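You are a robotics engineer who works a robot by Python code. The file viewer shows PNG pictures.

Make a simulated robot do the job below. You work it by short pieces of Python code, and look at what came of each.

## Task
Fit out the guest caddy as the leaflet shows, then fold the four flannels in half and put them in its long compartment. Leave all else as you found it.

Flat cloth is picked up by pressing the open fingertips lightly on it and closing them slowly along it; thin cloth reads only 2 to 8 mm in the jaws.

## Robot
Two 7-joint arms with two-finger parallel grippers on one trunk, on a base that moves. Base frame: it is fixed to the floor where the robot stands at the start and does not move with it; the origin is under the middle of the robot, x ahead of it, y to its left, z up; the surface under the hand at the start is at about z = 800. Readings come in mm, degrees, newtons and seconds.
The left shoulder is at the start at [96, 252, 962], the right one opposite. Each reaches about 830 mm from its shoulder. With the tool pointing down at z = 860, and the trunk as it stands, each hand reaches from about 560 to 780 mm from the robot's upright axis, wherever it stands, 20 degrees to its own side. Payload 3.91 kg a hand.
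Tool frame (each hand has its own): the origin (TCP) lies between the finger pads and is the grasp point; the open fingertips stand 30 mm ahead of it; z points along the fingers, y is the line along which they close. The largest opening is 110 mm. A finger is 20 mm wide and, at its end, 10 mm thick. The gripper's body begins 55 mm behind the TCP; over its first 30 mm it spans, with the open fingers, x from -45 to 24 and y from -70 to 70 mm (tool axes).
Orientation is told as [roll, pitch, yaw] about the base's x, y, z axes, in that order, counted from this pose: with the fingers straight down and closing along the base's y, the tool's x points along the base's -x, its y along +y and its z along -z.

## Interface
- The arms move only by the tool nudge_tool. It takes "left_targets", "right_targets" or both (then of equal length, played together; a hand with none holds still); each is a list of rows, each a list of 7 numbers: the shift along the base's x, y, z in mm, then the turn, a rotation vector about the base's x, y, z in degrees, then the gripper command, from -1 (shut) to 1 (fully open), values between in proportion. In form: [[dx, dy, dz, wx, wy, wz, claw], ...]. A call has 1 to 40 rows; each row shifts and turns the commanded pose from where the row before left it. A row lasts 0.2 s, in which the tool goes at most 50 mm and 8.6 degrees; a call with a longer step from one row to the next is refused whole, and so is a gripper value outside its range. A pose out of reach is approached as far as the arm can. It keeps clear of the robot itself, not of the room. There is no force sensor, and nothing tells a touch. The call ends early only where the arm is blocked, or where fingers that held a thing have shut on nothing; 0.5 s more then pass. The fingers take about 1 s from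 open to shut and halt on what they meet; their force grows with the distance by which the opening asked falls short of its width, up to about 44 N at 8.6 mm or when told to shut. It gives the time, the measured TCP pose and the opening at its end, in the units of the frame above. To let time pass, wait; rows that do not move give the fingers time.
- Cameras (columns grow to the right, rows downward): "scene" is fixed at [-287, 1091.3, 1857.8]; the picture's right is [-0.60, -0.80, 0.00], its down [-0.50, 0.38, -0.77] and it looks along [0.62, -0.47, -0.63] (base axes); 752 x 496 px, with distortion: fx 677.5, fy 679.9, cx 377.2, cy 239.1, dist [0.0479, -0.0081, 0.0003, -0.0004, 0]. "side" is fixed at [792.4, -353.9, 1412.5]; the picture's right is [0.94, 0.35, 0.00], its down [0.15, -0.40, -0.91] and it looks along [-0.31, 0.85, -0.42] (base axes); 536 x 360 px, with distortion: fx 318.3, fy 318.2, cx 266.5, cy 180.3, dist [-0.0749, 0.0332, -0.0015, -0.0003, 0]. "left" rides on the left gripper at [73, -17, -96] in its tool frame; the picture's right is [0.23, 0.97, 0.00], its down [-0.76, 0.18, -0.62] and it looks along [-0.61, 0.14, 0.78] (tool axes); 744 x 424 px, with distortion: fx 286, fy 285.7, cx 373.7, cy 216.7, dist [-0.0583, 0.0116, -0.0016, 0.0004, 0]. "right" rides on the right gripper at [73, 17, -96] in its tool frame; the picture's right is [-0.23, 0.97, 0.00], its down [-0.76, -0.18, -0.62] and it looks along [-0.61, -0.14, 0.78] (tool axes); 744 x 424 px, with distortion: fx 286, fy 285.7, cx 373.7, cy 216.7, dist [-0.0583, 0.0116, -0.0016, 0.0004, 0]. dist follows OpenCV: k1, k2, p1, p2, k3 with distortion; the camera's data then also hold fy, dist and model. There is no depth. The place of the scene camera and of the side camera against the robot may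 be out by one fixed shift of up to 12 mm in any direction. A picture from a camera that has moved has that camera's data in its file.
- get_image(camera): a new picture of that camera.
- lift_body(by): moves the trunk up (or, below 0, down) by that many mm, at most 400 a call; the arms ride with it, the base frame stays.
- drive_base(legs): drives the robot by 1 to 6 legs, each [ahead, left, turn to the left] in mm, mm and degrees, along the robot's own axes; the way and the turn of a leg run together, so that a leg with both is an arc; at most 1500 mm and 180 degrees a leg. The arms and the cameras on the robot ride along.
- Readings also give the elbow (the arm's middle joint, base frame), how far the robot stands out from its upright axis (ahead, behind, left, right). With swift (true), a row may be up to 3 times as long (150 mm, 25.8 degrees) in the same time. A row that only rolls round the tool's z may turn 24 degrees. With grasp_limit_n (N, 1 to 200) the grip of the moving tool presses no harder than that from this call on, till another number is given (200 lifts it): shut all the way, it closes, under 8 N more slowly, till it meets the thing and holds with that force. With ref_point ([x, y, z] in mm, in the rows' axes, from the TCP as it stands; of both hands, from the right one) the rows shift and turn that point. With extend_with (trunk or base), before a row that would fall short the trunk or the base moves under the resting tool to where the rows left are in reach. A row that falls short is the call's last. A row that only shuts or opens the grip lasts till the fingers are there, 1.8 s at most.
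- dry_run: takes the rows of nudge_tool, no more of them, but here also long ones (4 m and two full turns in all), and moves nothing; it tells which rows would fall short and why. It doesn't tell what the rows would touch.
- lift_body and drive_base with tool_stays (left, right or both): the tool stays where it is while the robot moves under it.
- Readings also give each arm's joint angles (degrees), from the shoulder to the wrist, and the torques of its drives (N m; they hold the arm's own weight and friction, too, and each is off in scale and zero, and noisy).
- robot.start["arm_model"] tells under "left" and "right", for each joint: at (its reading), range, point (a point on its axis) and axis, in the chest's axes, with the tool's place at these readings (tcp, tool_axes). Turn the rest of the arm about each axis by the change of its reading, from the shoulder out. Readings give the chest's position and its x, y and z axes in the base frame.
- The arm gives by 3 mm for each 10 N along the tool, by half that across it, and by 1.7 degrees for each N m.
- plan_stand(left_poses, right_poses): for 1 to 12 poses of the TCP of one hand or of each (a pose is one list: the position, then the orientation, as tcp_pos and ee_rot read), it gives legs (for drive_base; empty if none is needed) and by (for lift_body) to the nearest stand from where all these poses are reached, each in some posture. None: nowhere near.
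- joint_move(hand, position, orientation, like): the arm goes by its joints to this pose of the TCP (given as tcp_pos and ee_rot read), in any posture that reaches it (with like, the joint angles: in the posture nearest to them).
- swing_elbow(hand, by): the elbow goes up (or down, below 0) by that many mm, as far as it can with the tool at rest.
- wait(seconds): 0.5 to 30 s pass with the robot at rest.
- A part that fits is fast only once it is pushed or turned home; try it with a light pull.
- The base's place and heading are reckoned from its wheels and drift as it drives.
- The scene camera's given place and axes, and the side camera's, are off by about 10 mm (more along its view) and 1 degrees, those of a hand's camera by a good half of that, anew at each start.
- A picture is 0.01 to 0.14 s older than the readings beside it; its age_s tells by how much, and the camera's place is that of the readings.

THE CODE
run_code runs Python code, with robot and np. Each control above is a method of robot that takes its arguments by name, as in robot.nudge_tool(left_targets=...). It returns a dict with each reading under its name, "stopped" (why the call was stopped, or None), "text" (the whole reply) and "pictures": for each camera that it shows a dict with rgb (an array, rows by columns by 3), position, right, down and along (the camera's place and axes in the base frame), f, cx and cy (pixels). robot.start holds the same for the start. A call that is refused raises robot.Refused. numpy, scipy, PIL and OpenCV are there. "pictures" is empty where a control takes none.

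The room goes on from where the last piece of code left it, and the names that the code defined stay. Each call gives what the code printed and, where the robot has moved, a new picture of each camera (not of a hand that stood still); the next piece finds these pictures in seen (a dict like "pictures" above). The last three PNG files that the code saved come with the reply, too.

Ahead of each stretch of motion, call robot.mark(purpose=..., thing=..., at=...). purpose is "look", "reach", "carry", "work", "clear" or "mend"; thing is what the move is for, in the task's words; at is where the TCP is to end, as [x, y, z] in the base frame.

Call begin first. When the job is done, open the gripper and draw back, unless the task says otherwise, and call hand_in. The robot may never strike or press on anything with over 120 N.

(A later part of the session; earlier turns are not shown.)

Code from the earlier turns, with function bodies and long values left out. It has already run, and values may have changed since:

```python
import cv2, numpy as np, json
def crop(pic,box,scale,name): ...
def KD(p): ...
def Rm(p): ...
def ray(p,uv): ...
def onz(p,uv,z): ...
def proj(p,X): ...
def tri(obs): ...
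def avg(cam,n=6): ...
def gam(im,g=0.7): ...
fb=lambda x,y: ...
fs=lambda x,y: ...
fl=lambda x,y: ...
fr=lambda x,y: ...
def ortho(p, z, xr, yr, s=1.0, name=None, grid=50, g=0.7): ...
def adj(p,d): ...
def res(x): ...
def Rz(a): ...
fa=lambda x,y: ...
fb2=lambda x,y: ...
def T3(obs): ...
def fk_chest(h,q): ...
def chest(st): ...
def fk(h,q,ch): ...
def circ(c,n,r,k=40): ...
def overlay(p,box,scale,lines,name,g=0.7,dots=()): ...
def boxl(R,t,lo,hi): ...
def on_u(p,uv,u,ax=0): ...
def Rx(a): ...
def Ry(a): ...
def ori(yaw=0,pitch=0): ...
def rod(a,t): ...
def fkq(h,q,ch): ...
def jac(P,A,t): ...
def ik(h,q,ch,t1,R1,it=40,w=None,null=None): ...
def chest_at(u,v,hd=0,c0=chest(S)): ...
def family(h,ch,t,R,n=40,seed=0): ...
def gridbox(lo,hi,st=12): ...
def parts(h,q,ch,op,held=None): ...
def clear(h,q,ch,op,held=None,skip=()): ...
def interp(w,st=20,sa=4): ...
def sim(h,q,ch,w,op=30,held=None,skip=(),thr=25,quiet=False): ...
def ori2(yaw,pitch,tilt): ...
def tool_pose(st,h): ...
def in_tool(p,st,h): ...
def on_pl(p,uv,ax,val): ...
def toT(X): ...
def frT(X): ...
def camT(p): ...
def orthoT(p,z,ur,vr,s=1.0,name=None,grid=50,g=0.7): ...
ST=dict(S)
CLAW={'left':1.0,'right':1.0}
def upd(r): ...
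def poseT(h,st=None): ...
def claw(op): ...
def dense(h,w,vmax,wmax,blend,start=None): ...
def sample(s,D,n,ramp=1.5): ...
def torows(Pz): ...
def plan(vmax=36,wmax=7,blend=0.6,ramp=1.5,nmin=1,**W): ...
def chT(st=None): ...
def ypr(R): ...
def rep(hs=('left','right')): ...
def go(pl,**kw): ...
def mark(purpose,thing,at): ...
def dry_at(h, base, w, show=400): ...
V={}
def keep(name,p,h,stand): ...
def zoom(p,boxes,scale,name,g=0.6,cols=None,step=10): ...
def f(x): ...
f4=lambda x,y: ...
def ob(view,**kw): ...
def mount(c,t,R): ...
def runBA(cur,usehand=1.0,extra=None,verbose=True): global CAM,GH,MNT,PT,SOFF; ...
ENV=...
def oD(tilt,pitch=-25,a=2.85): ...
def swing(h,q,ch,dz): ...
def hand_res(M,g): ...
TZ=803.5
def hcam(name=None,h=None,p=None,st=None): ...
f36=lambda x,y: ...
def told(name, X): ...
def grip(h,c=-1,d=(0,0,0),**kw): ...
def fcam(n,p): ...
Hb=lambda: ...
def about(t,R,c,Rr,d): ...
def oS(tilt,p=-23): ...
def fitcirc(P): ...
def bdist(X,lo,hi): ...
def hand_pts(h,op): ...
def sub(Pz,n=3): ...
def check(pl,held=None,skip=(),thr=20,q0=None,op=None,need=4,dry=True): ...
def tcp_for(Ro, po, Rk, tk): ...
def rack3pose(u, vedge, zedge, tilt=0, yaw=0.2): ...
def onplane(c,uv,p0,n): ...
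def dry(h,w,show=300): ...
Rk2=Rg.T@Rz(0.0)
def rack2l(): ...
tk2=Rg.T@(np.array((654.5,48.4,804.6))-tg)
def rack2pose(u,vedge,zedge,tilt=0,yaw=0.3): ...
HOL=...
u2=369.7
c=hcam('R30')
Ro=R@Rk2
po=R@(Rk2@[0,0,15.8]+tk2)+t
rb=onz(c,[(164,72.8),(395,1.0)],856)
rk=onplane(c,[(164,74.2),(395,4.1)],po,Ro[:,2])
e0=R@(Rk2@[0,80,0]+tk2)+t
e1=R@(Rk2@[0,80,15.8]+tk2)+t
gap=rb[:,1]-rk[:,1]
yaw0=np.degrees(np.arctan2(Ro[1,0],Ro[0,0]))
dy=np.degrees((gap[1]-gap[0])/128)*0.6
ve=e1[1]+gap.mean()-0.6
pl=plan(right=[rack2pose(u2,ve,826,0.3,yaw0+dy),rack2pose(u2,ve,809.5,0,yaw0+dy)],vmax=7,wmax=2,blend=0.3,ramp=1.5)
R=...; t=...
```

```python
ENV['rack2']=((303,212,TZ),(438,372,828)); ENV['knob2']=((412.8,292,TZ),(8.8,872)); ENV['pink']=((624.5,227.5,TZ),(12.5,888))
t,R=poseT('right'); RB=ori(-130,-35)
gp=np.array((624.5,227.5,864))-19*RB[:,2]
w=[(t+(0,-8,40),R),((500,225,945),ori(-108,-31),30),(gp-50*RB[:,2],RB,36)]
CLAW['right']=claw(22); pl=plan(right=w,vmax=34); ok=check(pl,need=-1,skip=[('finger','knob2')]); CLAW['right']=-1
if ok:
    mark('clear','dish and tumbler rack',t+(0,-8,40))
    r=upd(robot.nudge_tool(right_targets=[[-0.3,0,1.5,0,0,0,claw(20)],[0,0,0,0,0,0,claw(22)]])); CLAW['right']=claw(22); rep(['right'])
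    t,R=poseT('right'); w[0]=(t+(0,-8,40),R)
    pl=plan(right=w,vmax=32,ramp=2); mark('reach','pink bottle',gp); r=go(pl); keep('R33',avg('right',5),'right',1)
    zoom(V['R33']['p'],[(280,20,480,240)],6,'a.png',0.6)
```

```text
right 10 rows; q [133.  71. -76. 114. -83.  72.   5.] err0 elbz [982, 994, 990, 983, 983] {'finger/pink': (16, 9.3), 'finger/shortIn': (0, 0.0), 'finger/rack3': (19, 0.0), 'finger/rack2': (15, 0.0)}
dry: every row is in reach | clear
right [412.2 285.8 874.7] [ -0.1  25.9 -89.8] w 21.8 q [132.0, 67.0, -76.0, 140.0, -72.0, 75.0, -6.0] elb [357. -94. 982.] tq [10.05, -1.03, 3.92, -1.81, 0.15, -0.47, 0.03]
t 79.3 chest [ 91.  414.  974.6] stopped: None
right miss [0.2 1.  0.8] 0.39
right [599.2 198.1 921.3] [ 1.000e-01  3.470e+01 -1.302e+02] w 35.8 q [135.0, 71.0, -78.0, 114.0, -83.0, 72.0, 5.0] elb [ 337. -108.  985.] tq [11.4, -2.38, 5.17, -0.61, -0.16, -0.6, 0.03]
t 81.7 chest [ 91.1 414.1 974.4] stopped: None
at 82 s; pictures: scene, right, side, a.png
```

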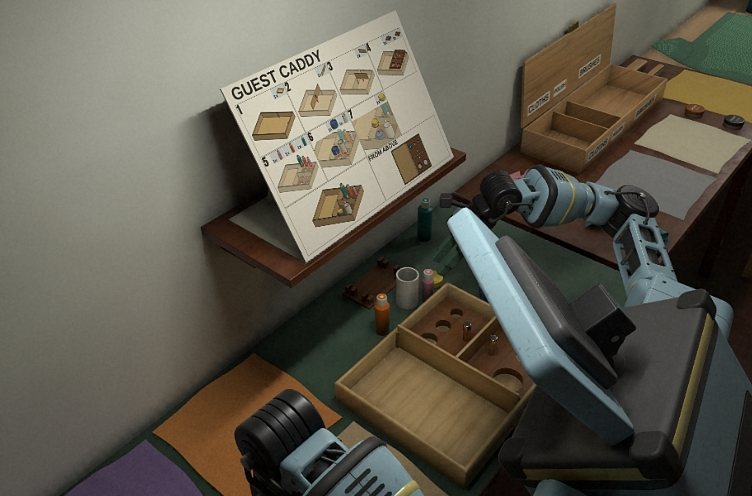

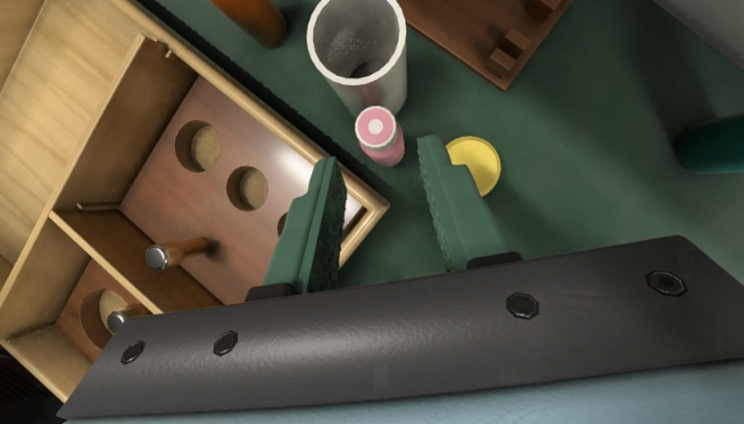

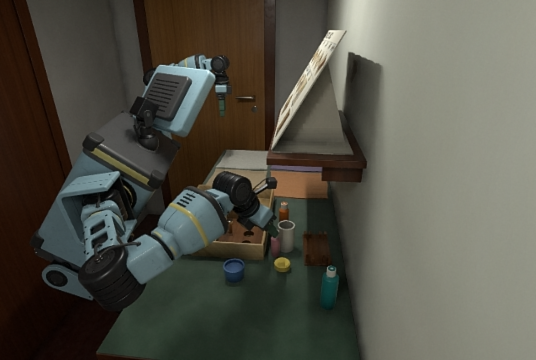

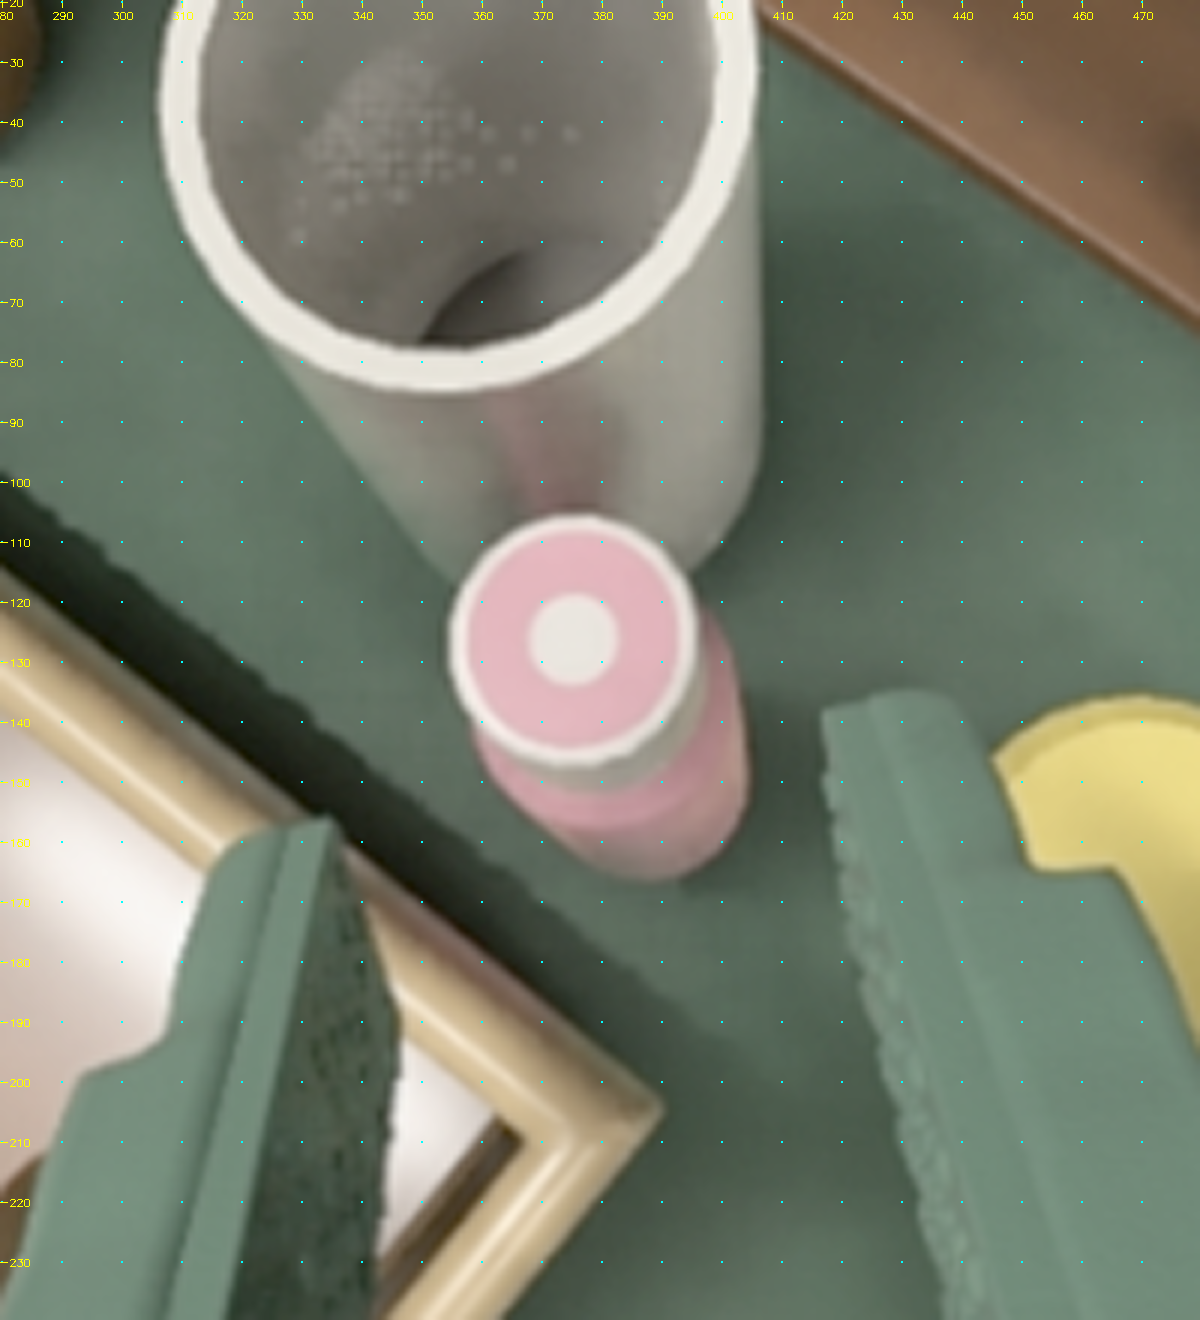

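```python
c=hcam('R33')
for z in(887,889): print(z,'pink',onz(c,[(375.3,126.2)],z).round(1),fitcirc(onz(c,[(376,105.2),(354.6,127),(396,125),(374,147.3)],z)),'tumbler',fitcirc(onz(c,[(306.2,38),(352,85),(406.3,30),(318,68),(390,70)],z)))
print('base',fitcirc(onz(c,[(388,166.3),(404.5,149),(399,161.5),(375,162)],804.5)))
for z in(862,866): print('shoulder',z,fitcirc(onz(c,[(380,157.5),(358.5,141),(396.5,121),(400.5,135),(394,152)],z)))
print('caddy corner',onz(c,[(390.5,204.5)],855.5).round(1))
lines=[circ((625,227,z),(0,0,1),r) for z,r in((888,10),(868,10),(864,12),(804.5,12))]+[circ((532.4,342.8,827.5),(0,0,1),19.8),circ((532.2,290.7,827.5),(0,0,1),17)]
overlay(c,(160,90,420,240),7,lines,'a.png',0.7)
```

```text
887 pink [[623.9 226.4 887. ]] (array([623.8, 226.5]), 10.2) tumbler (array([653.2, 262.5]), 24.9)
889 pink [[623.7 225.9 889. ]] (array([623.6, 226. ]), 10.1) tumbler (array([652.5, 261.5]), 24.6)
base (array([624.6, 228. ]), 13.7)
shoulder 862 (array([623.7, 227.1]), 12.6)
shoulder 866 (array([623.4, 226.3]), 12.3)
caddy corner [[596.4 197.2 855.5]]
at 82 s; pictures: a.png
```

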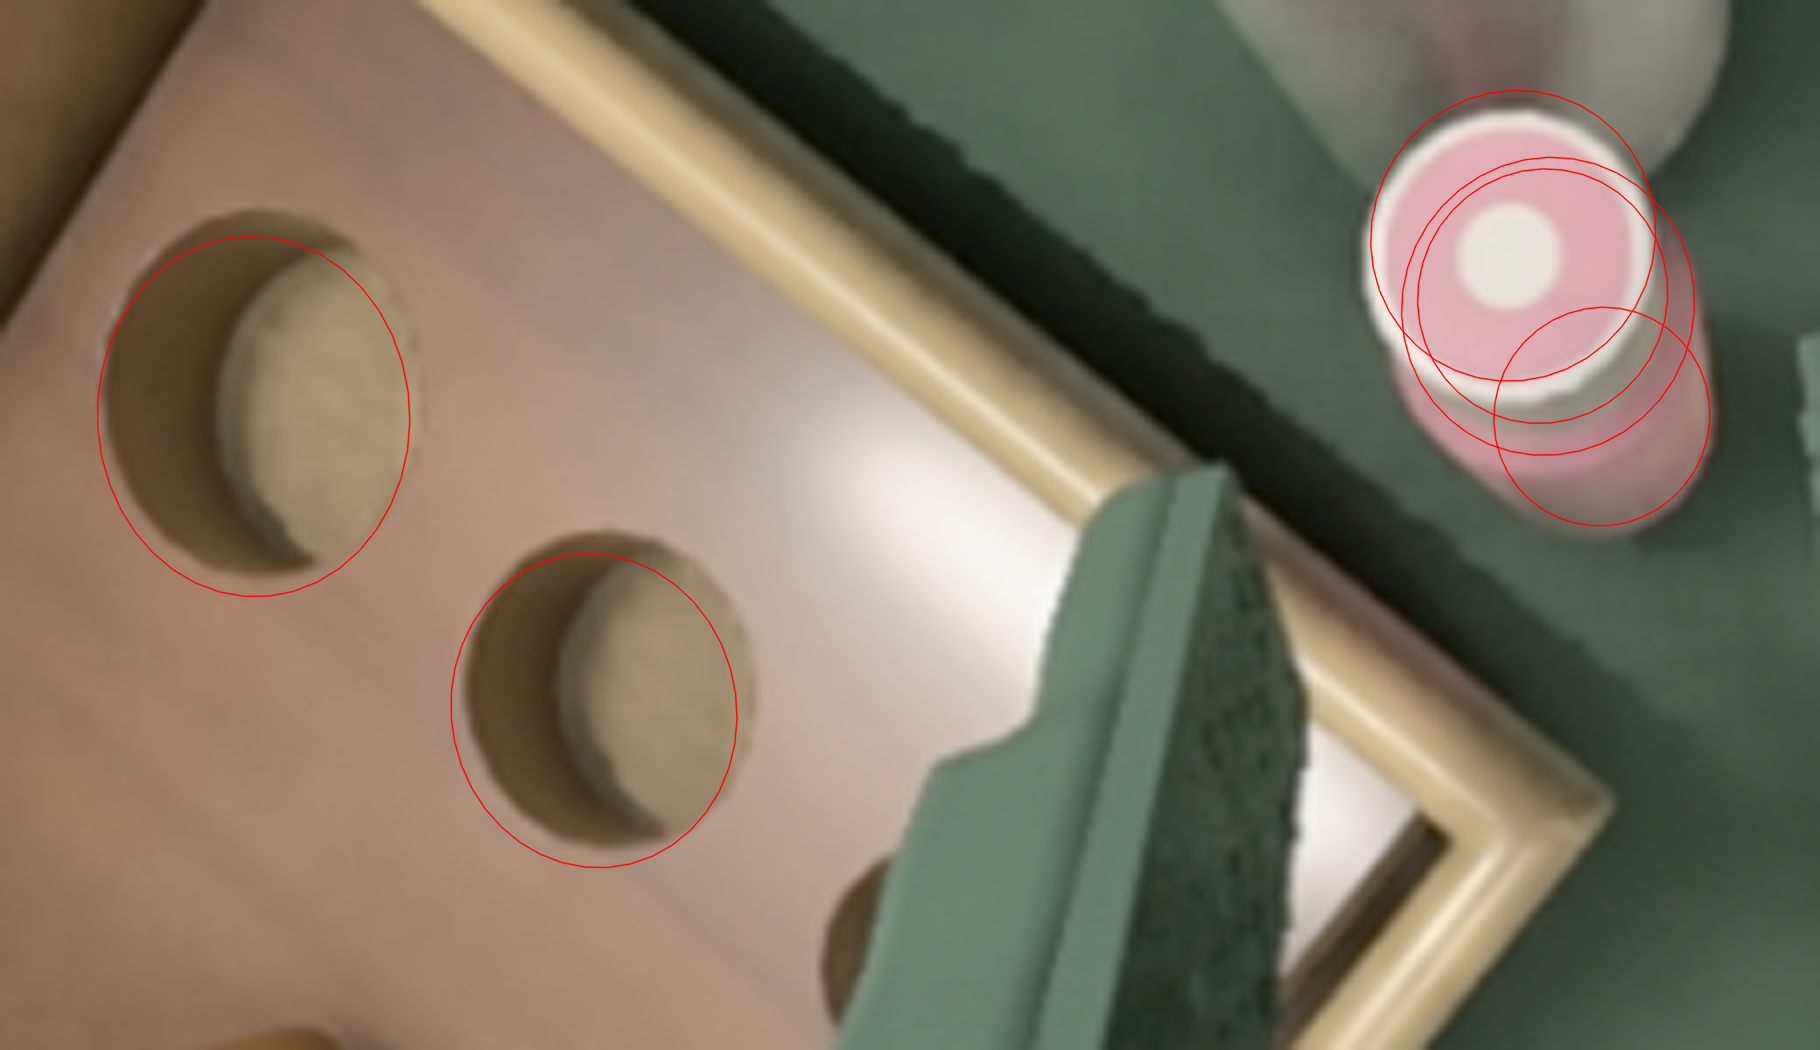

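```python
ENV.update({'pink':((623.7,226.3,TZ),(12.6,866)),'pinkcap':((623.7,226.3,TZ),(10.2,888)),'tumbler':((653,262.2,TZ),(25,888)),'cadF':((582,197,TZ),(594,564,857))})
gp=np.array((623.7,226.3,885))-17*RB[:,2]
pl=plan(right=[(gp,RB,34)],vmax=13)
if check(pl):
    r=go(pl); r=grip('right',grasp_limit_n=22); keep('R34',avg('right',5),'right',1)
    c=hcam('R34'); overlay(c,(280,60,480,280),6,[circ((623.7,226.3,z),(0,0,1),r_) for z,r_ in((888,10.2),(865,12.5),(804.5,12.5))],'a.png',0.7)
```

```text
right 5 rows; q [132.  67. -79. 112. -86.  68.   6.] err0 elbz [985, 982, 980] {'finger/cadF': (14, 5.0), 'finger/pink': (5, 5.0), 'finger/tumbler': (9, 5.0), 'finger/pinkcap': (6, 5.0)}
dry: every row is in reach | clear
right miss [ 0.5 -0.3 -0.2] 0.37
right [617.9 218.5 898.7] [  -0.3   35.2 -130.4] w 35.8 q [132.0, 67.0, -79.0, 112.0, -86.0, 68.0, 6.0] elb [355. -95. 979.] tq [12.38, -1.36, 5.42, -0.99, -0.1, -0.67, 0.04]
t 83.0 chest [ 91.1 414.1 974.4] stopped: None
right [618.  218.4 898.7] [  -0.3   35.3 -130.1] w 19.5 q [132.0, 67.0, -79.0, 112.0, -86.0, 68.0, 6.0] elb [355. -95. 979.] tq [12.5, -1.56, 5.66, -0.95, -0.06, -0.65, 0.01]
t 84.3 chest [ 91.1 414.1 974.4] stopped: None
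at 84 s; pictures: scene, right, side, a.png
```

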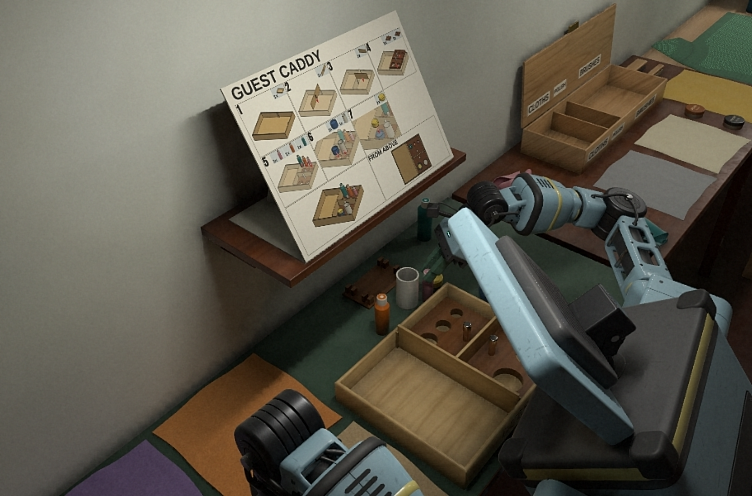

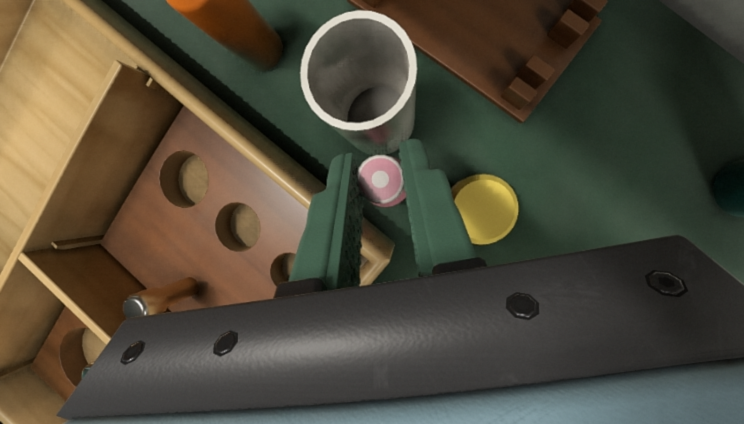

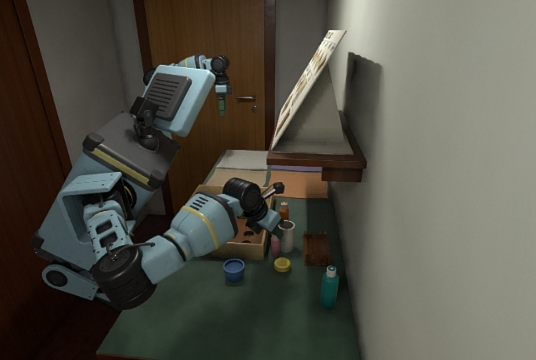

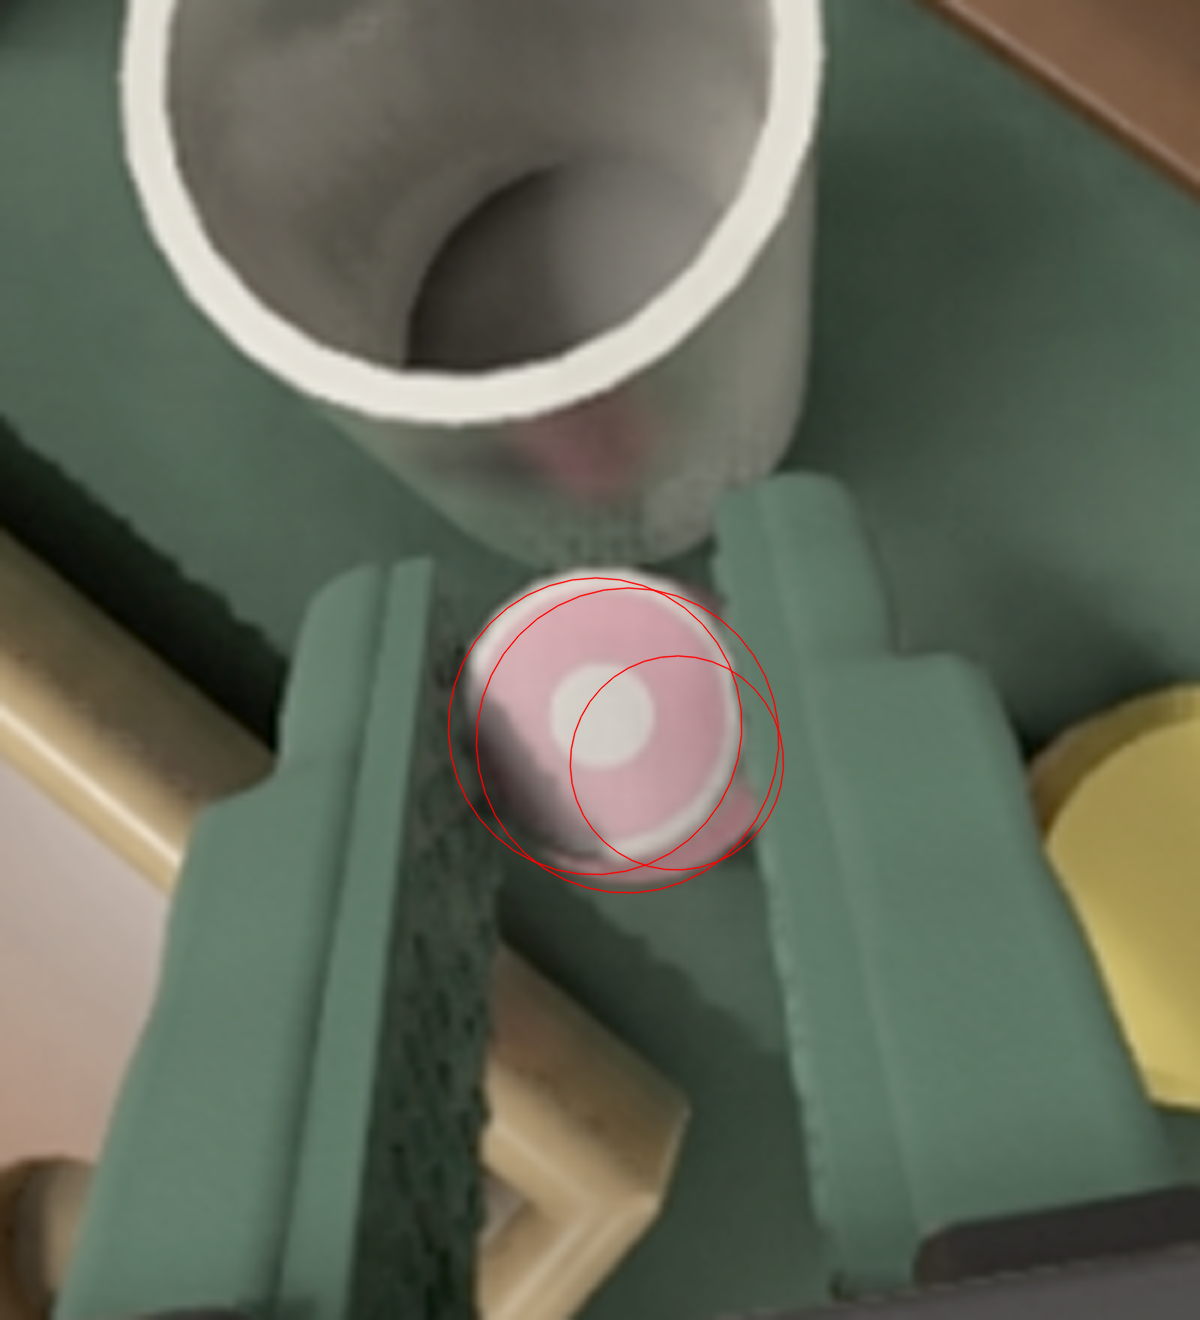

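```python
def hold(top,hgt,rad):
    t,R=poseT('right'); Rk=R.T; tk=R.T@(np.array(top)-(0,0,hgt)-t)
    P=np.concatenate([circ((0,0,z),(0,0,1),rad,16) for z in np.linspace(0,hgt-20,5)])
    return dict(Rk=Rk,tk=tk,pts=P@Rk.T+tk,h=hgt,r=rad,R0=R)
def bpose(B,p,dyaw):
    return tcp_for(Rz(dyaw),p,B['Rk'],B['tk'])
def bnow(B,h='right'):
    t,R=poseT(h); return R@B['tk']+t
top=onz(c,[(380,179)],887.7)[0]; print(top); Bp=hold(top,83.5,12.5)
ENV.pop('pink');ENV.pop('pinkcap'); b0=bnow(Bp)
pl=plan(right=[bpose(Bp,b0+(-1,-1,30),0),bpose(Bp,b0+(-6,-3,72),0),bpose(Bp,(545,240,880),30),bpose(Bp,(533.5,242.5,865),35),bpose(Bp,(533.5,242.5,834),35)],vmax=24,blend=0.45,ramp=2)
if check(pl,held=Bp['pts'],op=20,skip=[('held','table')]):
    mark('carry','pink bottle',bpose(Bp,(533.5,242.5,811),35)[0]); r=go(pl); keep('R35',avg('right',5),'right',1)
    c=hcam('R35'); b=bnow(Bp); print(b)
    overlay(c,(230,0,480,280),5,[circ(b+(0,0,z),(0,0,1),r_) for z,r_ in((83.5,10.2),(0,12.5))]+[(circ((u_,v_,827.5),(0,0,1),r_),(0,255,0)) for (u_,v_),r_ in HOL.values()],'a.png',0.7)
```

```text
[624.63965087 226.26059981 887.7       ]
right 12 rows; q [132.  70. -72. 115. -63.  77. -27.] err0 elbz [978, 993, 999, 993, 980, 980] {'finger/cadF': (18, 0.0), 'finger/tumbler': (6, 0.0), 'cam/shelf': (5, 5.3), 'held/cadF': (13, 3.7), 'held/tumbler': (8, 0.0), 'held/rack3': (6, 12.0), 'drum/shelf': (17, 3.7)}
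dry: every row is in reach | clear
right miss [-0.  -0.  -0.7] 0.2
right [532.5 232.2 927.8] [ -0.2  35.2 -95.2] w 19.5 q [129.0, 70.0, -70.0, 115.0, -64.0, 77.0, -27.0] elb [ 343. -104.  979.] tq [11.65, -1.7, 5.11, -1.35, 0.28, -0.58, 0.03]
t 87.1 chest [ 90.6 414.1 977.4] stopped: None
[533.61036632 242.27273448 833.28231861]
at 87 s; pictures: scene, right, side, a.png
```

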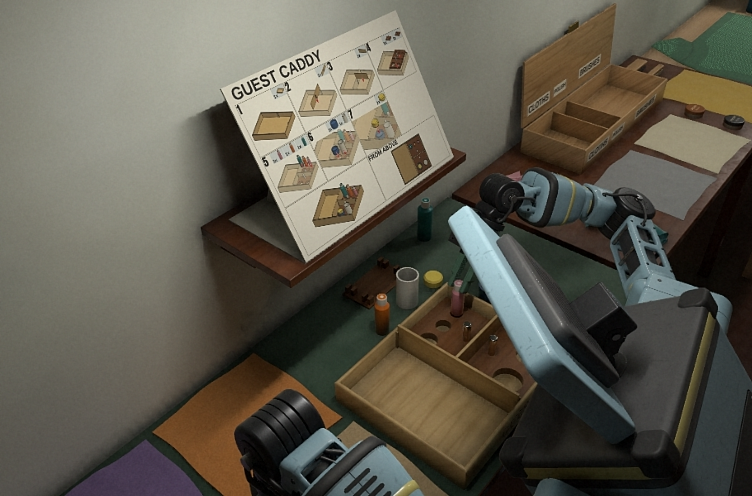

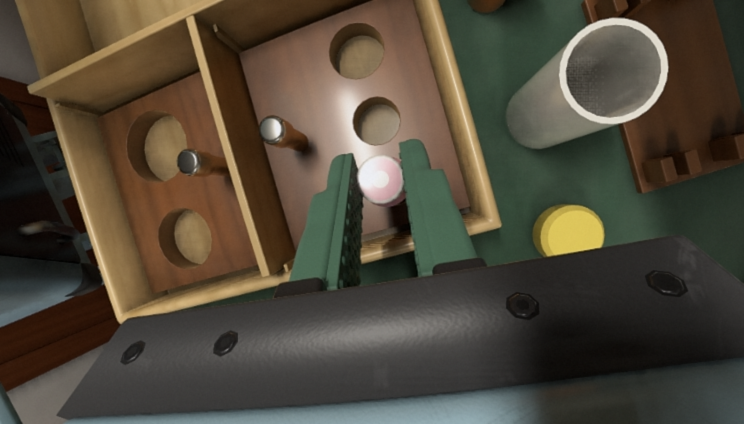

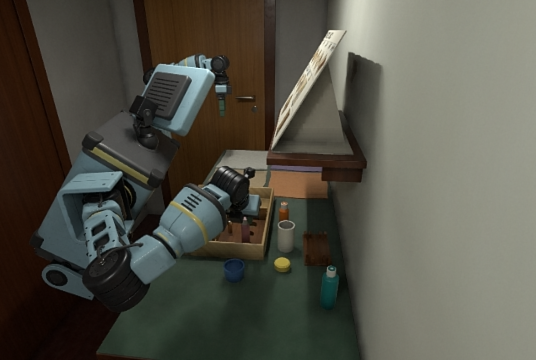

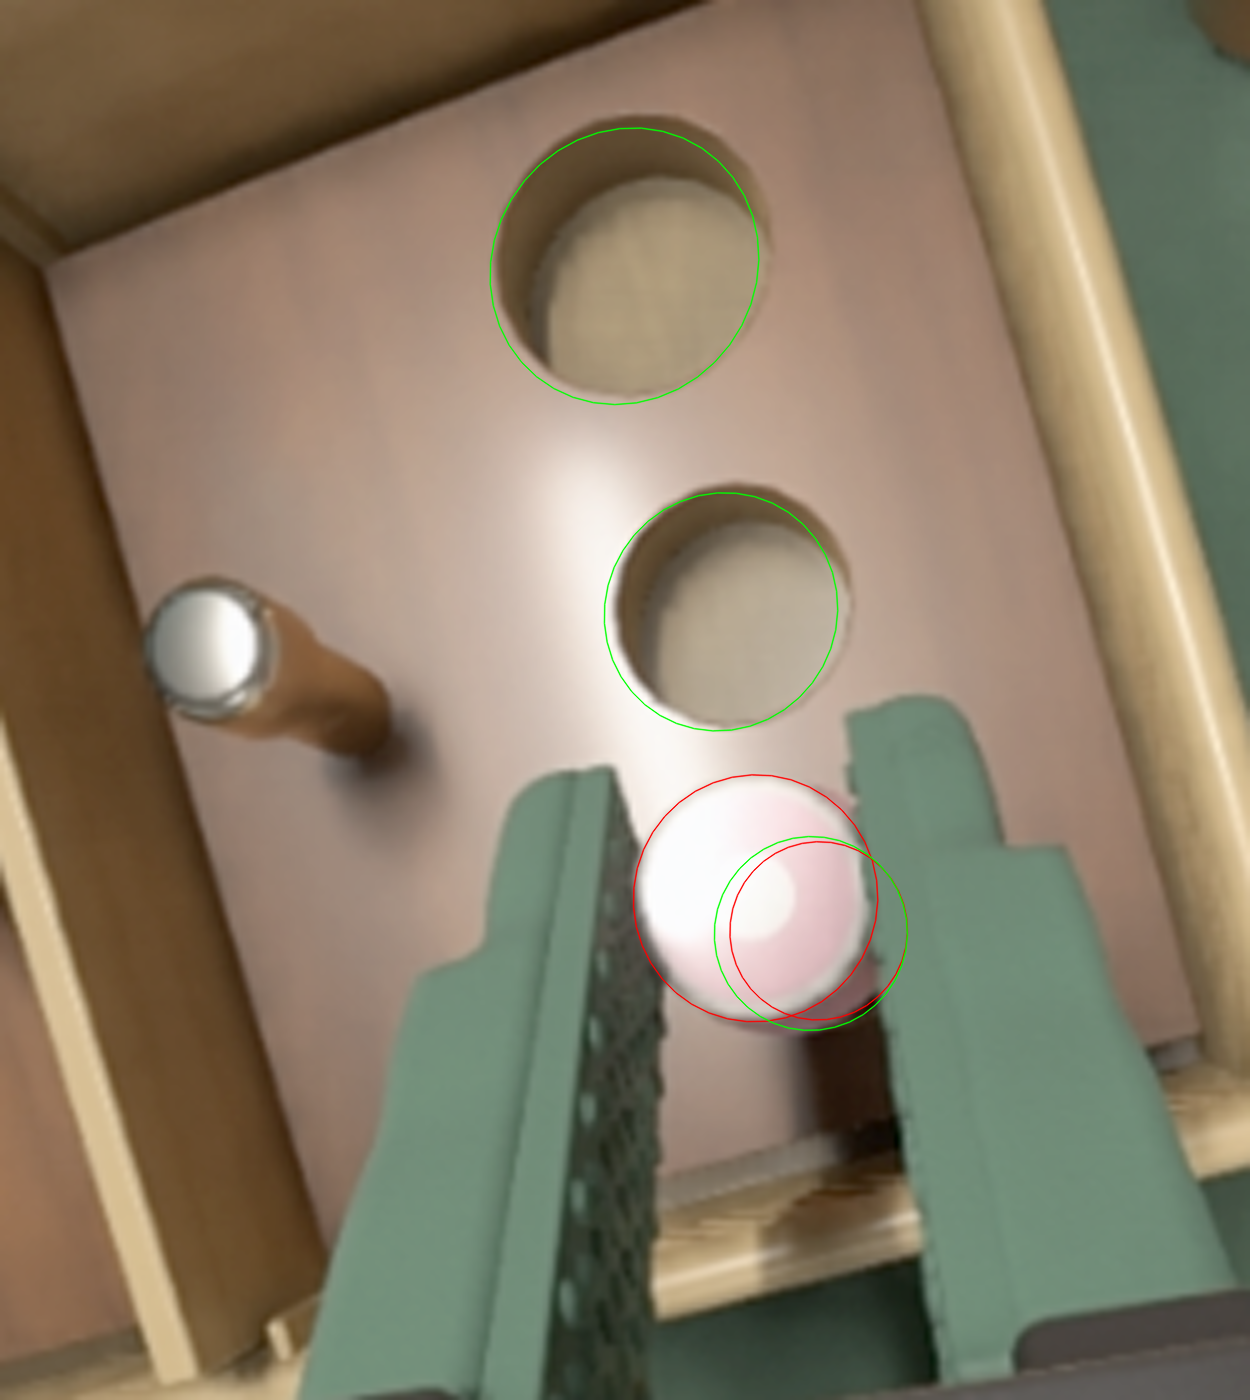

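```python
import inspect,time
print(ENV); print(Bp); print(HOL); print(rep())
```

```text
{'table': ((272, -140, 760), (819, 1100, 803.5)), 'wall': ((824.5, -2000, 0), (900, 2000, 2500)), 'side': ((-1000, 1115, 0), (900, 1300, 2500)), 'shelf': ((608, 135, 1126), (827, 628, 1144)), 'brR': ((735, 150, 1078), (827, 185, 1125)), 'brL': ((735, 580, 1078), (827, 620, 1125)), 'leaf1': ((613, 170, 1142), (827, 592, 1222)), 'leaf2': ((655, 170, 1222), (827, 592, 1415)), 'cadF': ((582, 197, 803.5), (594, 564, 857)), 'cadN': ((294, 194, 803.5), (302, 558, 857)), 'cadR': ((295, 195, 803.5), (590, 206, 857)), 'cadL': ((295, 554, 803.5), (590, 564, 857)), 'orange': ((641, 365, 803.5), (15, 903)), 'teal': ((768, 46.5, 803.5), (18, 897)), 'tumbler': ((653, 262.2, 803.5), (25, 888)), 'dish': ((521, 126.6, 803.5), (30, 839)), 'soap': ((649, 171, 803.5), (22, 822)), 'longIn': ((302, 378, 803.5), (582, 385, 871)), 'stand': ((698, 190, 803.5), (778, 328, 811)), 'blk1': ((703, 310, 803.5), (727, 328, 827)), 'shortIn': ((439, 207, 803.5), (445, 379, 871)), 'rack3': ((446, 213, 803.5), (581, 373, 828)), 'knob3': ((474.6, 293.5, 803.5), (8.8, 872)), 'tealcap': ((768, 46.5, 803.5), (11.5, 917)), 'rack2': ((303, 212, 803.5), (438, 372, 828)), 'knob2': ((412.8, 292, 803.5), (8.8, 872))}
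{'Rk': array([[ 0.52537855,  0.62454619,  0.57785762],
       [ 0.76718343, -0.64141354, -0.00427327],
       [ 0.36797685,  0.44556788, -0.8161264 ]]), 'tk': array([-46.20098758,   0.46927321,  83.07585874]), 'pts': array([[-4.78157629e+01, -1.18789631e+01,  8.19971742e+01],
       [-5.17732621e+01, -1.00218502e+01,  7.91853463e+01],
       [-5.47672644e+01, -6.35072666e+00,  7.70462233e+01],
       [-5.62800796e+01, -1.50036323e+00,  7.59496791e+01],
       [-5.60501282e+01,  3.69056823e+00,  7.60853160e+01],
       [-5.41171710e+01,  8.32450852e+00,  7.74296814e+01],
       [-5.08154337e+01,  1.16002073e+01,  7.97503220e+01],
       [-4.67158167e+01,  1.29512664e+01,  8.26459782e+01],
       [-4.25271812e+01,  1.21440755e+01,  8.56159647e+01],
       [-3.89737801e+01,  9.31820523e+00,  8.81467437e+01],
       [-3.66700289e+01,  4.96227423e+00,  8.98007207e+01],
       [-3.60142670e+01, -1.70537472e-01,  9.02919079e+01],
       [-3.71198816e+01, -5.19272009e+00,  8.95353747e+01],
       [-3.97957020e+01, -9.23589263e+00,  8.76619325e+01],
       [-4.35790544e+01, -1.16009538e+01,  8.49955165e+01],
       [-4.78157629e+01, -1.18789631e+01,  8.19971742e+01],
       [-3.86422731e+01, -1.19468012e+01,  6.90411676e+01],
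       [-4.25997723e+01, -1.00896883e+01,  6.62293396e+01],
       [-4.55937746e+01, -6.41856477e+00,  6.40902167e+01],
       [-4.71065898e+01, -1.56820134e+00,  6.29936724e+01],
       [-4.68766384e+01,  3.62273012e+00,  6.31293094e+01],
       [-4.49436812e+01,  8.25667041e+00,  6.44736747e+01],
       [-4.16419439e+01,  1.15323692e+01,  6.67943154e+01],
       [-3.75423270e+01,  1.28834283e+01,  6.96899716e+01],
       [-3.33536914e+01,  1.20762374e+01,  7.26599580e+01],
       [-2.98002903e+01,  9.25036712e+00,  7.51907371e+01],
       [-2.74965391e+01,  4.89443611e+00,  7.68447140e+01],
       [-2.68407772e+01, -2.38375584e-01,  7.73359013e+01],
       [-2.79463918e+01, -5.26055820e+00,  7.65793681e+01],
       [-3.06222122e+01, -9.30373074e+00,  7.47059259e+01],
       [-3.44055646e+01, -1.16687919e+01,  7.20395098e+01],
       [-3.86422731e+01, -1.19468012e+01,  6.90411676e+01],
       [-2.94687834e+01, -1.20146393e+01,  5.60851609e+01],
       [-3.34262825e+01, -1.01575264e+01,  5.32733330e+01],
       [-3.64202848e+01, -6.48640288e+00,  5.11342100e+01],
       [-3.79331000e+01, -1.63603945e+00,  5.00376658e+01],
       [-3.77031486e+01,  3.55489201e+00,  5.01733028e+01],
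       [-3.57701914e+01,  8.18883230e+00,  5.15176681e+01],
       [-3.24684541e+01,  1.14645310e+01,  5.38383088e+01],
       [-2.83688372e+01,  1.28155902e+01,  5.67339649e+01],
       [-2.41802016e+01,  1.20083993e+01,  5.97039514e+01],
       [-2.06268005e+01,  9.18252901e+00,  6.22347304e+01],
       [-1.83230493e+01,  4.82659800e+00,  6.38887074e+01],
       [-1.76672874e+01, -3.06213696e-01,  6.43798946e+01],
       [-1.87729021e+01, -5.32839631e+00,  6.36233614e+01],
       [-2.14487224e+01, -9.37156885e+00,  6.17499192e+01],
       [-2.52320749e+01, -1.17366300e+01,  5.90835032e+01],
       [-2.94687834e+01, -1.20146393e+01,  5.60851609e+01],
       [-2.02952936e+01, -1.20824774e+01,  4.31291543e+01],
       [-2.42527927e+01, -1.02253645e+01,  4.03173263e+01],
       [-2.72467950e+01, -6.55424100e+00,  3.81782034e+01],
       [-2.87596102e+01, -1.70387757e+00,  3.70816591e+01],
       [-2.85296589e+01,  3.48705390e+00,  3.72172961e+01],
       [-2.65967016e+01,  8.12099419e+00,  3.85616614e+01],
       [-2.32949643e+01,  1.13966929e+01,  4.08823021e+01],
       [-1.91953474e+01,  1.27477521e+01,  4.37779583e+01],
       [-1.50067118e+01,  1.19405612e+01,  4.67479447e+01],
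       [-1.14533107e+01,  9.11469089e+00,  4.92787238e+01],
       [-9.14955951e+00,  4.75875989e+00,  5.09327007e+01],
       [-8.49379762e+00, -3.74051808e-01,  5.14238880e+01],
       [-9.59941226e+00, -5.39623443e+00,  5.06673548e+01],
       [-1.22752326e+01, -9.43940696e+00,  4.87939126e+01],
       [-1.60585851e+01, -1.18044682e+01,  4.61274966e+01],
       [-2.02952936e+01, -1.20824774e+01,  4.31291543e+01],
       [-1.11218038e+01, -1.21503156e+01,  3.01731476e+01],
       [-1.50793029e+01, -1.02932026e+01,  2.73613197e+01],
       [-1.80733052e+01, -6.62207911e+00,  2.52221967e+01],
       [-1.95861204e+01, -1.77171568e+00,  2.41256525e+01],
       [-1.93561691e+01,  3.41921579e+00,  2.42612895e+01],
       [-1.74232118e+01,  8.05315608e+00,  2.56056548e+01],
       [-1.41214745e+01,  1.13288548e+01,  2.79262955e+01],
       [-1.00218576e+01,  1.26799139e+01,  3.08219517e+01],
       [-5.83322202e+00,  1.18727231e+01,  3.37919381e+01],
       [-2.27982095e+00,  9.04685278e+00,  3.63227171e+01],
       [ 2.39302820e-02,  4.69092178e+00,  3.79766941e+01],
       [ 6.79692170e-01, -4.41889921e-01,  3.84678813e+01],
       [-4.25922477e-01, -5.46407254e+00,  3.77113481e+01],
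       [-3.10174284e+00, -9.50724508e+00,  3.58379059e+01],
       [-6.88509528e+00, -1.18723063e+01,  3.31714899e+01],
       [-1.11218038e+01, -1.21503156e+01,  3.01731476e+01]]), 'h': 83.5, 'r': 12.5, 'R0': array([[ 0.52537855,  0.76718343,  0.36797685],
       [ 0.62454619, -0.64141354,  0.44556788],
       [ 0.57785762, -0.00427327, -0.8161264 ]])}
{'big': (array([532.4, 342.8]), 19.8), 'mid': (array([532.2, 290.7]), 17.0), 'small': (array([532.1, 242.5]), 14.0)}
left [ 328.9  902.  1087.8] [-0.4  0.1 10.5] w 110.0 q [43.0, 134.0, 12.0, 95.0, 137.0, -100.0, 13.0] elb [  29.  896. 1204.] tq [6.34, 10.15, 5.41, -4.74, 0.06, -0.07, -0.1]
right [532.5 232.2 927.8] [ -0.2  35.2 -95.2] w 19.5 q [129.0, 70.0, -70.0, 115.0, -64.0, 77.0, -27.0] elb [ 343. -104.  979.] tq [11.65, -1.7, 5.11, -1.35, 0.28, -0.58, 0.03]
t 87.1 chest [ 90.6 414.1 977.4] stopped: None
None
at 87 s; pictures: none, as the robot has not moved
```

```python
w=[bpose(Bp,(534.2,242.8,829.5),35)+(0,),bpose(Bp,(534.2,242.8,811.0),35)+(0,)]
pl=plan(vmax=7,right=w)
print([p[2] for p in pl['right']], CLAW)
if check(pl,held=Bp['pts'],op=20,skip=('rack3',),need=1):
    mark('carry','pink bottle',w[-1][0]); r=go(pl); print(bnow(Bp))
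```

```text
[-1.0, -1.0, -1.0, -1.0, -1.0, -1.0] {'left': 1.0, 'right': -0.9999999999999999}
right 5 rows; q [127.  71. -72. 116. -66.  75. -28.] err0 elbz [979, 974, 972] {'held/table': (7, 5.0)}
dry: every row is in reach | clear
right miss [-0.6 -0.4  1.1] 0.29
right [532.6 232.2 906.6] [ -0.1  35.2 -95.2] w 19.5 q [130.0, 71.0, -75.0, 117.0, -65.0, 74.0, -28.0] elb [ 338. -108.  977.] tq [10.38, -1.04, 4.9, -0.92, 0.34, -0.43, 0.02]
t 88.5 chest [ 90.9 414.2 974.8] stopped: None
[533.85157709 242.23442448 812.0826777 ]
at 89 s; pictures: scene, right, side
```

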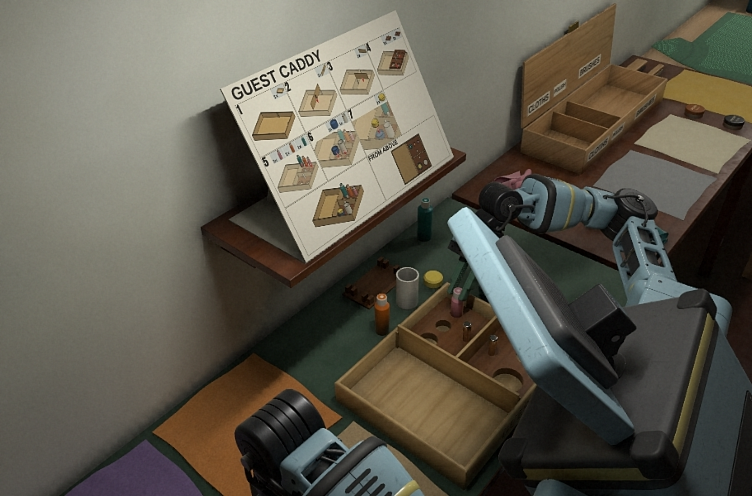

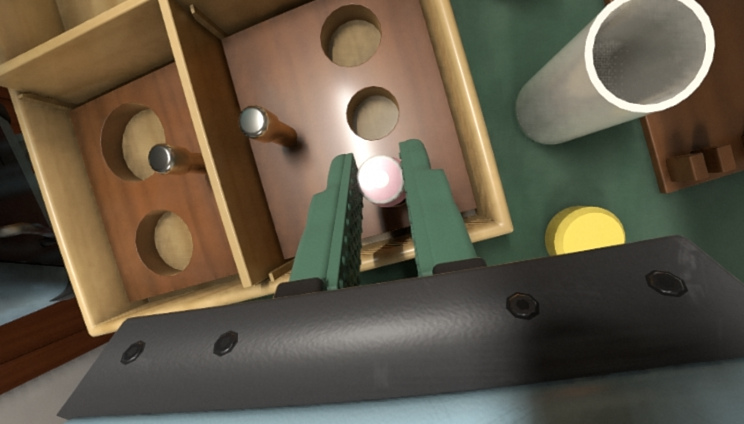

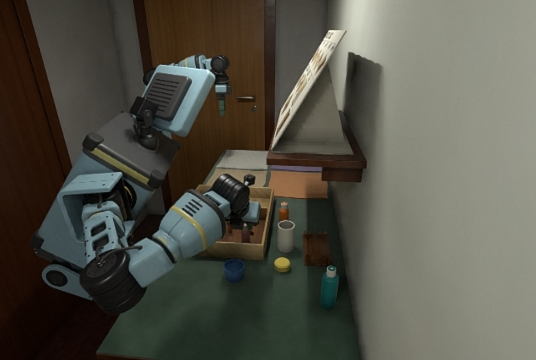

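```python
mark('clear','pink bottle',poseT('right')[0]+[0,-10,30])
grip('right',claw(36))
ENV['pink']=((534,242.5,803.5),(13,895))
for yaw in (-95,-110,-125):
    R=ori(yaw,-35); tz=R[:,2]
    g=np.array([643,365,900.])-17*tz
    print(yaw,g.round(1))
    t0,R0_=poseT('right')
    w=[(t0+[0,-10,32],R0_),(g-50*tz,R),(g,R),(g+[0,0,40],R),(g+[-32,-20,62],R)]
    sim('right',np.array(ST['right_joint angles'],float),chT(),w,op=36,skip=('orange',))
    print(dry('right',w))
```

```text
right [532.6 232.1 905.6] [ -0.2  35.1 -94.7] w 35.5 q [130.0, 71.0, -75.0, 116.0, -65.0, 74.0, -29.0] elb [ 338. -108.  976.] tq [11.23, -1.86, 5.16, -1.22, 0.37, -0.58, 0.02]
t 89.1 chest [ 91.  414.3 974.7] stopped: None
-95 [642.2 355.3 913.9]
0 [533. 222. 938.] q [133.  71. -73. 114. -62.  79. -28.] elb [ 338. -107.  985.] err0 {'finger/pink': 4}
1 [640. 327. 955.] q [136.  45. -76.  88. -68.  79. -29.] elb [ 437.    2. 1004.] err0 {'finger/pink': 14, 'cam/shelf': 20, 'neck/shelf': 10, 'drum/shelf': -8, 'drum/leaf1': -1, 'fore/shelf': -1}
2 [642. 355. 914.] q [132.  43. -78.  89. -71.  74. -28.] elb [446.  15. 988.] err0 {'neck/shelf': 23, 'drum/shelf': -7, 'drum/leaf1': 4, 'fore/shelf': -3, 'fore/leaf1': 20}
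3 [642. 355. 954.] q [136.  41. -77.  86. -69.  78. -28.] elb [ 448.   22. 1007.] err0 {'cam/shelf': 21, 'neck/shelf': 11, 'drum/shelf': -7, 'drum/leaf1': -2, 'fore/shelf': -3, 'fore/leaf1': 6}
4 [610. 335. 976.] q [138.  46. -75.  93. -67.  80. -24.] elb [ 432.   -4. 1014.] err0 {'cam/shelf': 0, 'cam/leaf1': 16, 'neck/shelf': -10, 'neck/leaf1': 6, 'drum/shelf': -8, 'drum/leaf1': -12, 'fore/shelf': -8, 'fore/leaf1': 13}
every row is in reach
-110 [639.7 355.8 913.9]
0 [533. 222. 938.] q [133.  71. -73. 114. -62.  79. -28.] elb [ 338. -107.  985.] err0 {'finger/pink': 4}
1 [630. 329. 955.] q [137.  48. -78.  97. -76.  74.  -9.] elb [ 427.  -13. 1009.] err0 {'finger/pink': 14, 'cam/shelf': 20, 'neck/shelf': 10, 'drum/shelf': -8, 'drum/leaf1': 1, 'fore/shelf': 4}
2 [640. 356. 914.] q [134.  45. -80.  96. -80.  69.  -8.] elb [439.   3. 994.] err0 {'neck/shelf': 24, 'drum/shelf': 0, 'drum/leaf1': 15, 'fore/shelf': 10}
3 [640. 356. 954.] q [137.  43. -78.  94. -77.  73.  -8.] elb [ 440.   10. 1012.] err0 {'cam/shelf': 21, 'neck/shelf': 11, 'drum/shelf': -8, 'drum/leaf1': 2, 'fore/shelf': 0, 'fore/leaf1': 10}
4 [608. 336. 976.] q [140.  48. -77. 100. -75.  75.  -5.] elb [ 424.  -14. 1020.] err0 {'cam/shelf': 0, 'cam/leaf1': 17, 'neck/shelf': 2, 'neck/leaf1': 18, 'drum/shelf': -7, 'drum/leaf1': -8, 'fore/shelf': 0, 'fore/leaf1': 15}
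every row is in reach
-125 [637.4 357.  913.9]
0 [533. 222. 938.] q [133.  71. -73. 114. -62.  79. -28.] elb [ 338. -107.  985.] err0 {'finger/pink': 4}
1 [621. 334. 955.] q [140.  49. -80. 104. -85.  72.  13.] elb [ 423.  -17. 1018.] err0 {'finger/pink': 14, 'cam/shelf': 20, 'neck/shelf': 24, 'drum/shelf': 5, 'drum/leaf1': 14, 'fore/shelf': 23}
2 [637. 357. 914.] q [136.  45. -82. 102. -90.  68.  14.] elb [ 437.    0. 1002.] err0 {'drum/shelf': 5, 'drum/leaf1': 17, 'fore/shelf': 22}
3 [637. 357. 954.] q [139.  44. -80. 100. -86.  72.  13.] elb [ 437.    7. 1020.] err0 {'cam/shelf': 21, 'neck/shelf': 16, 'drum/shelf': -7, 'drum/leaf1': 1, 'fore/shelf': 8, 'fore/leaf1': 22}
4 [605. 337. 976.] q [142.  48. -79. 106. -84.  74.  16.] elb [ 421.  -16. 1028.] err0 {'cam/shelf': 0, 'cam/leaf1': 17, 'neck/shelf': 15, 'drum/shelf': -1, 'drum/leaf1': 6, 'fore/shelf': 14, 'fore/leaf1': 24}
every row is in reach
at 89 s; pictures: scene, right, side
```

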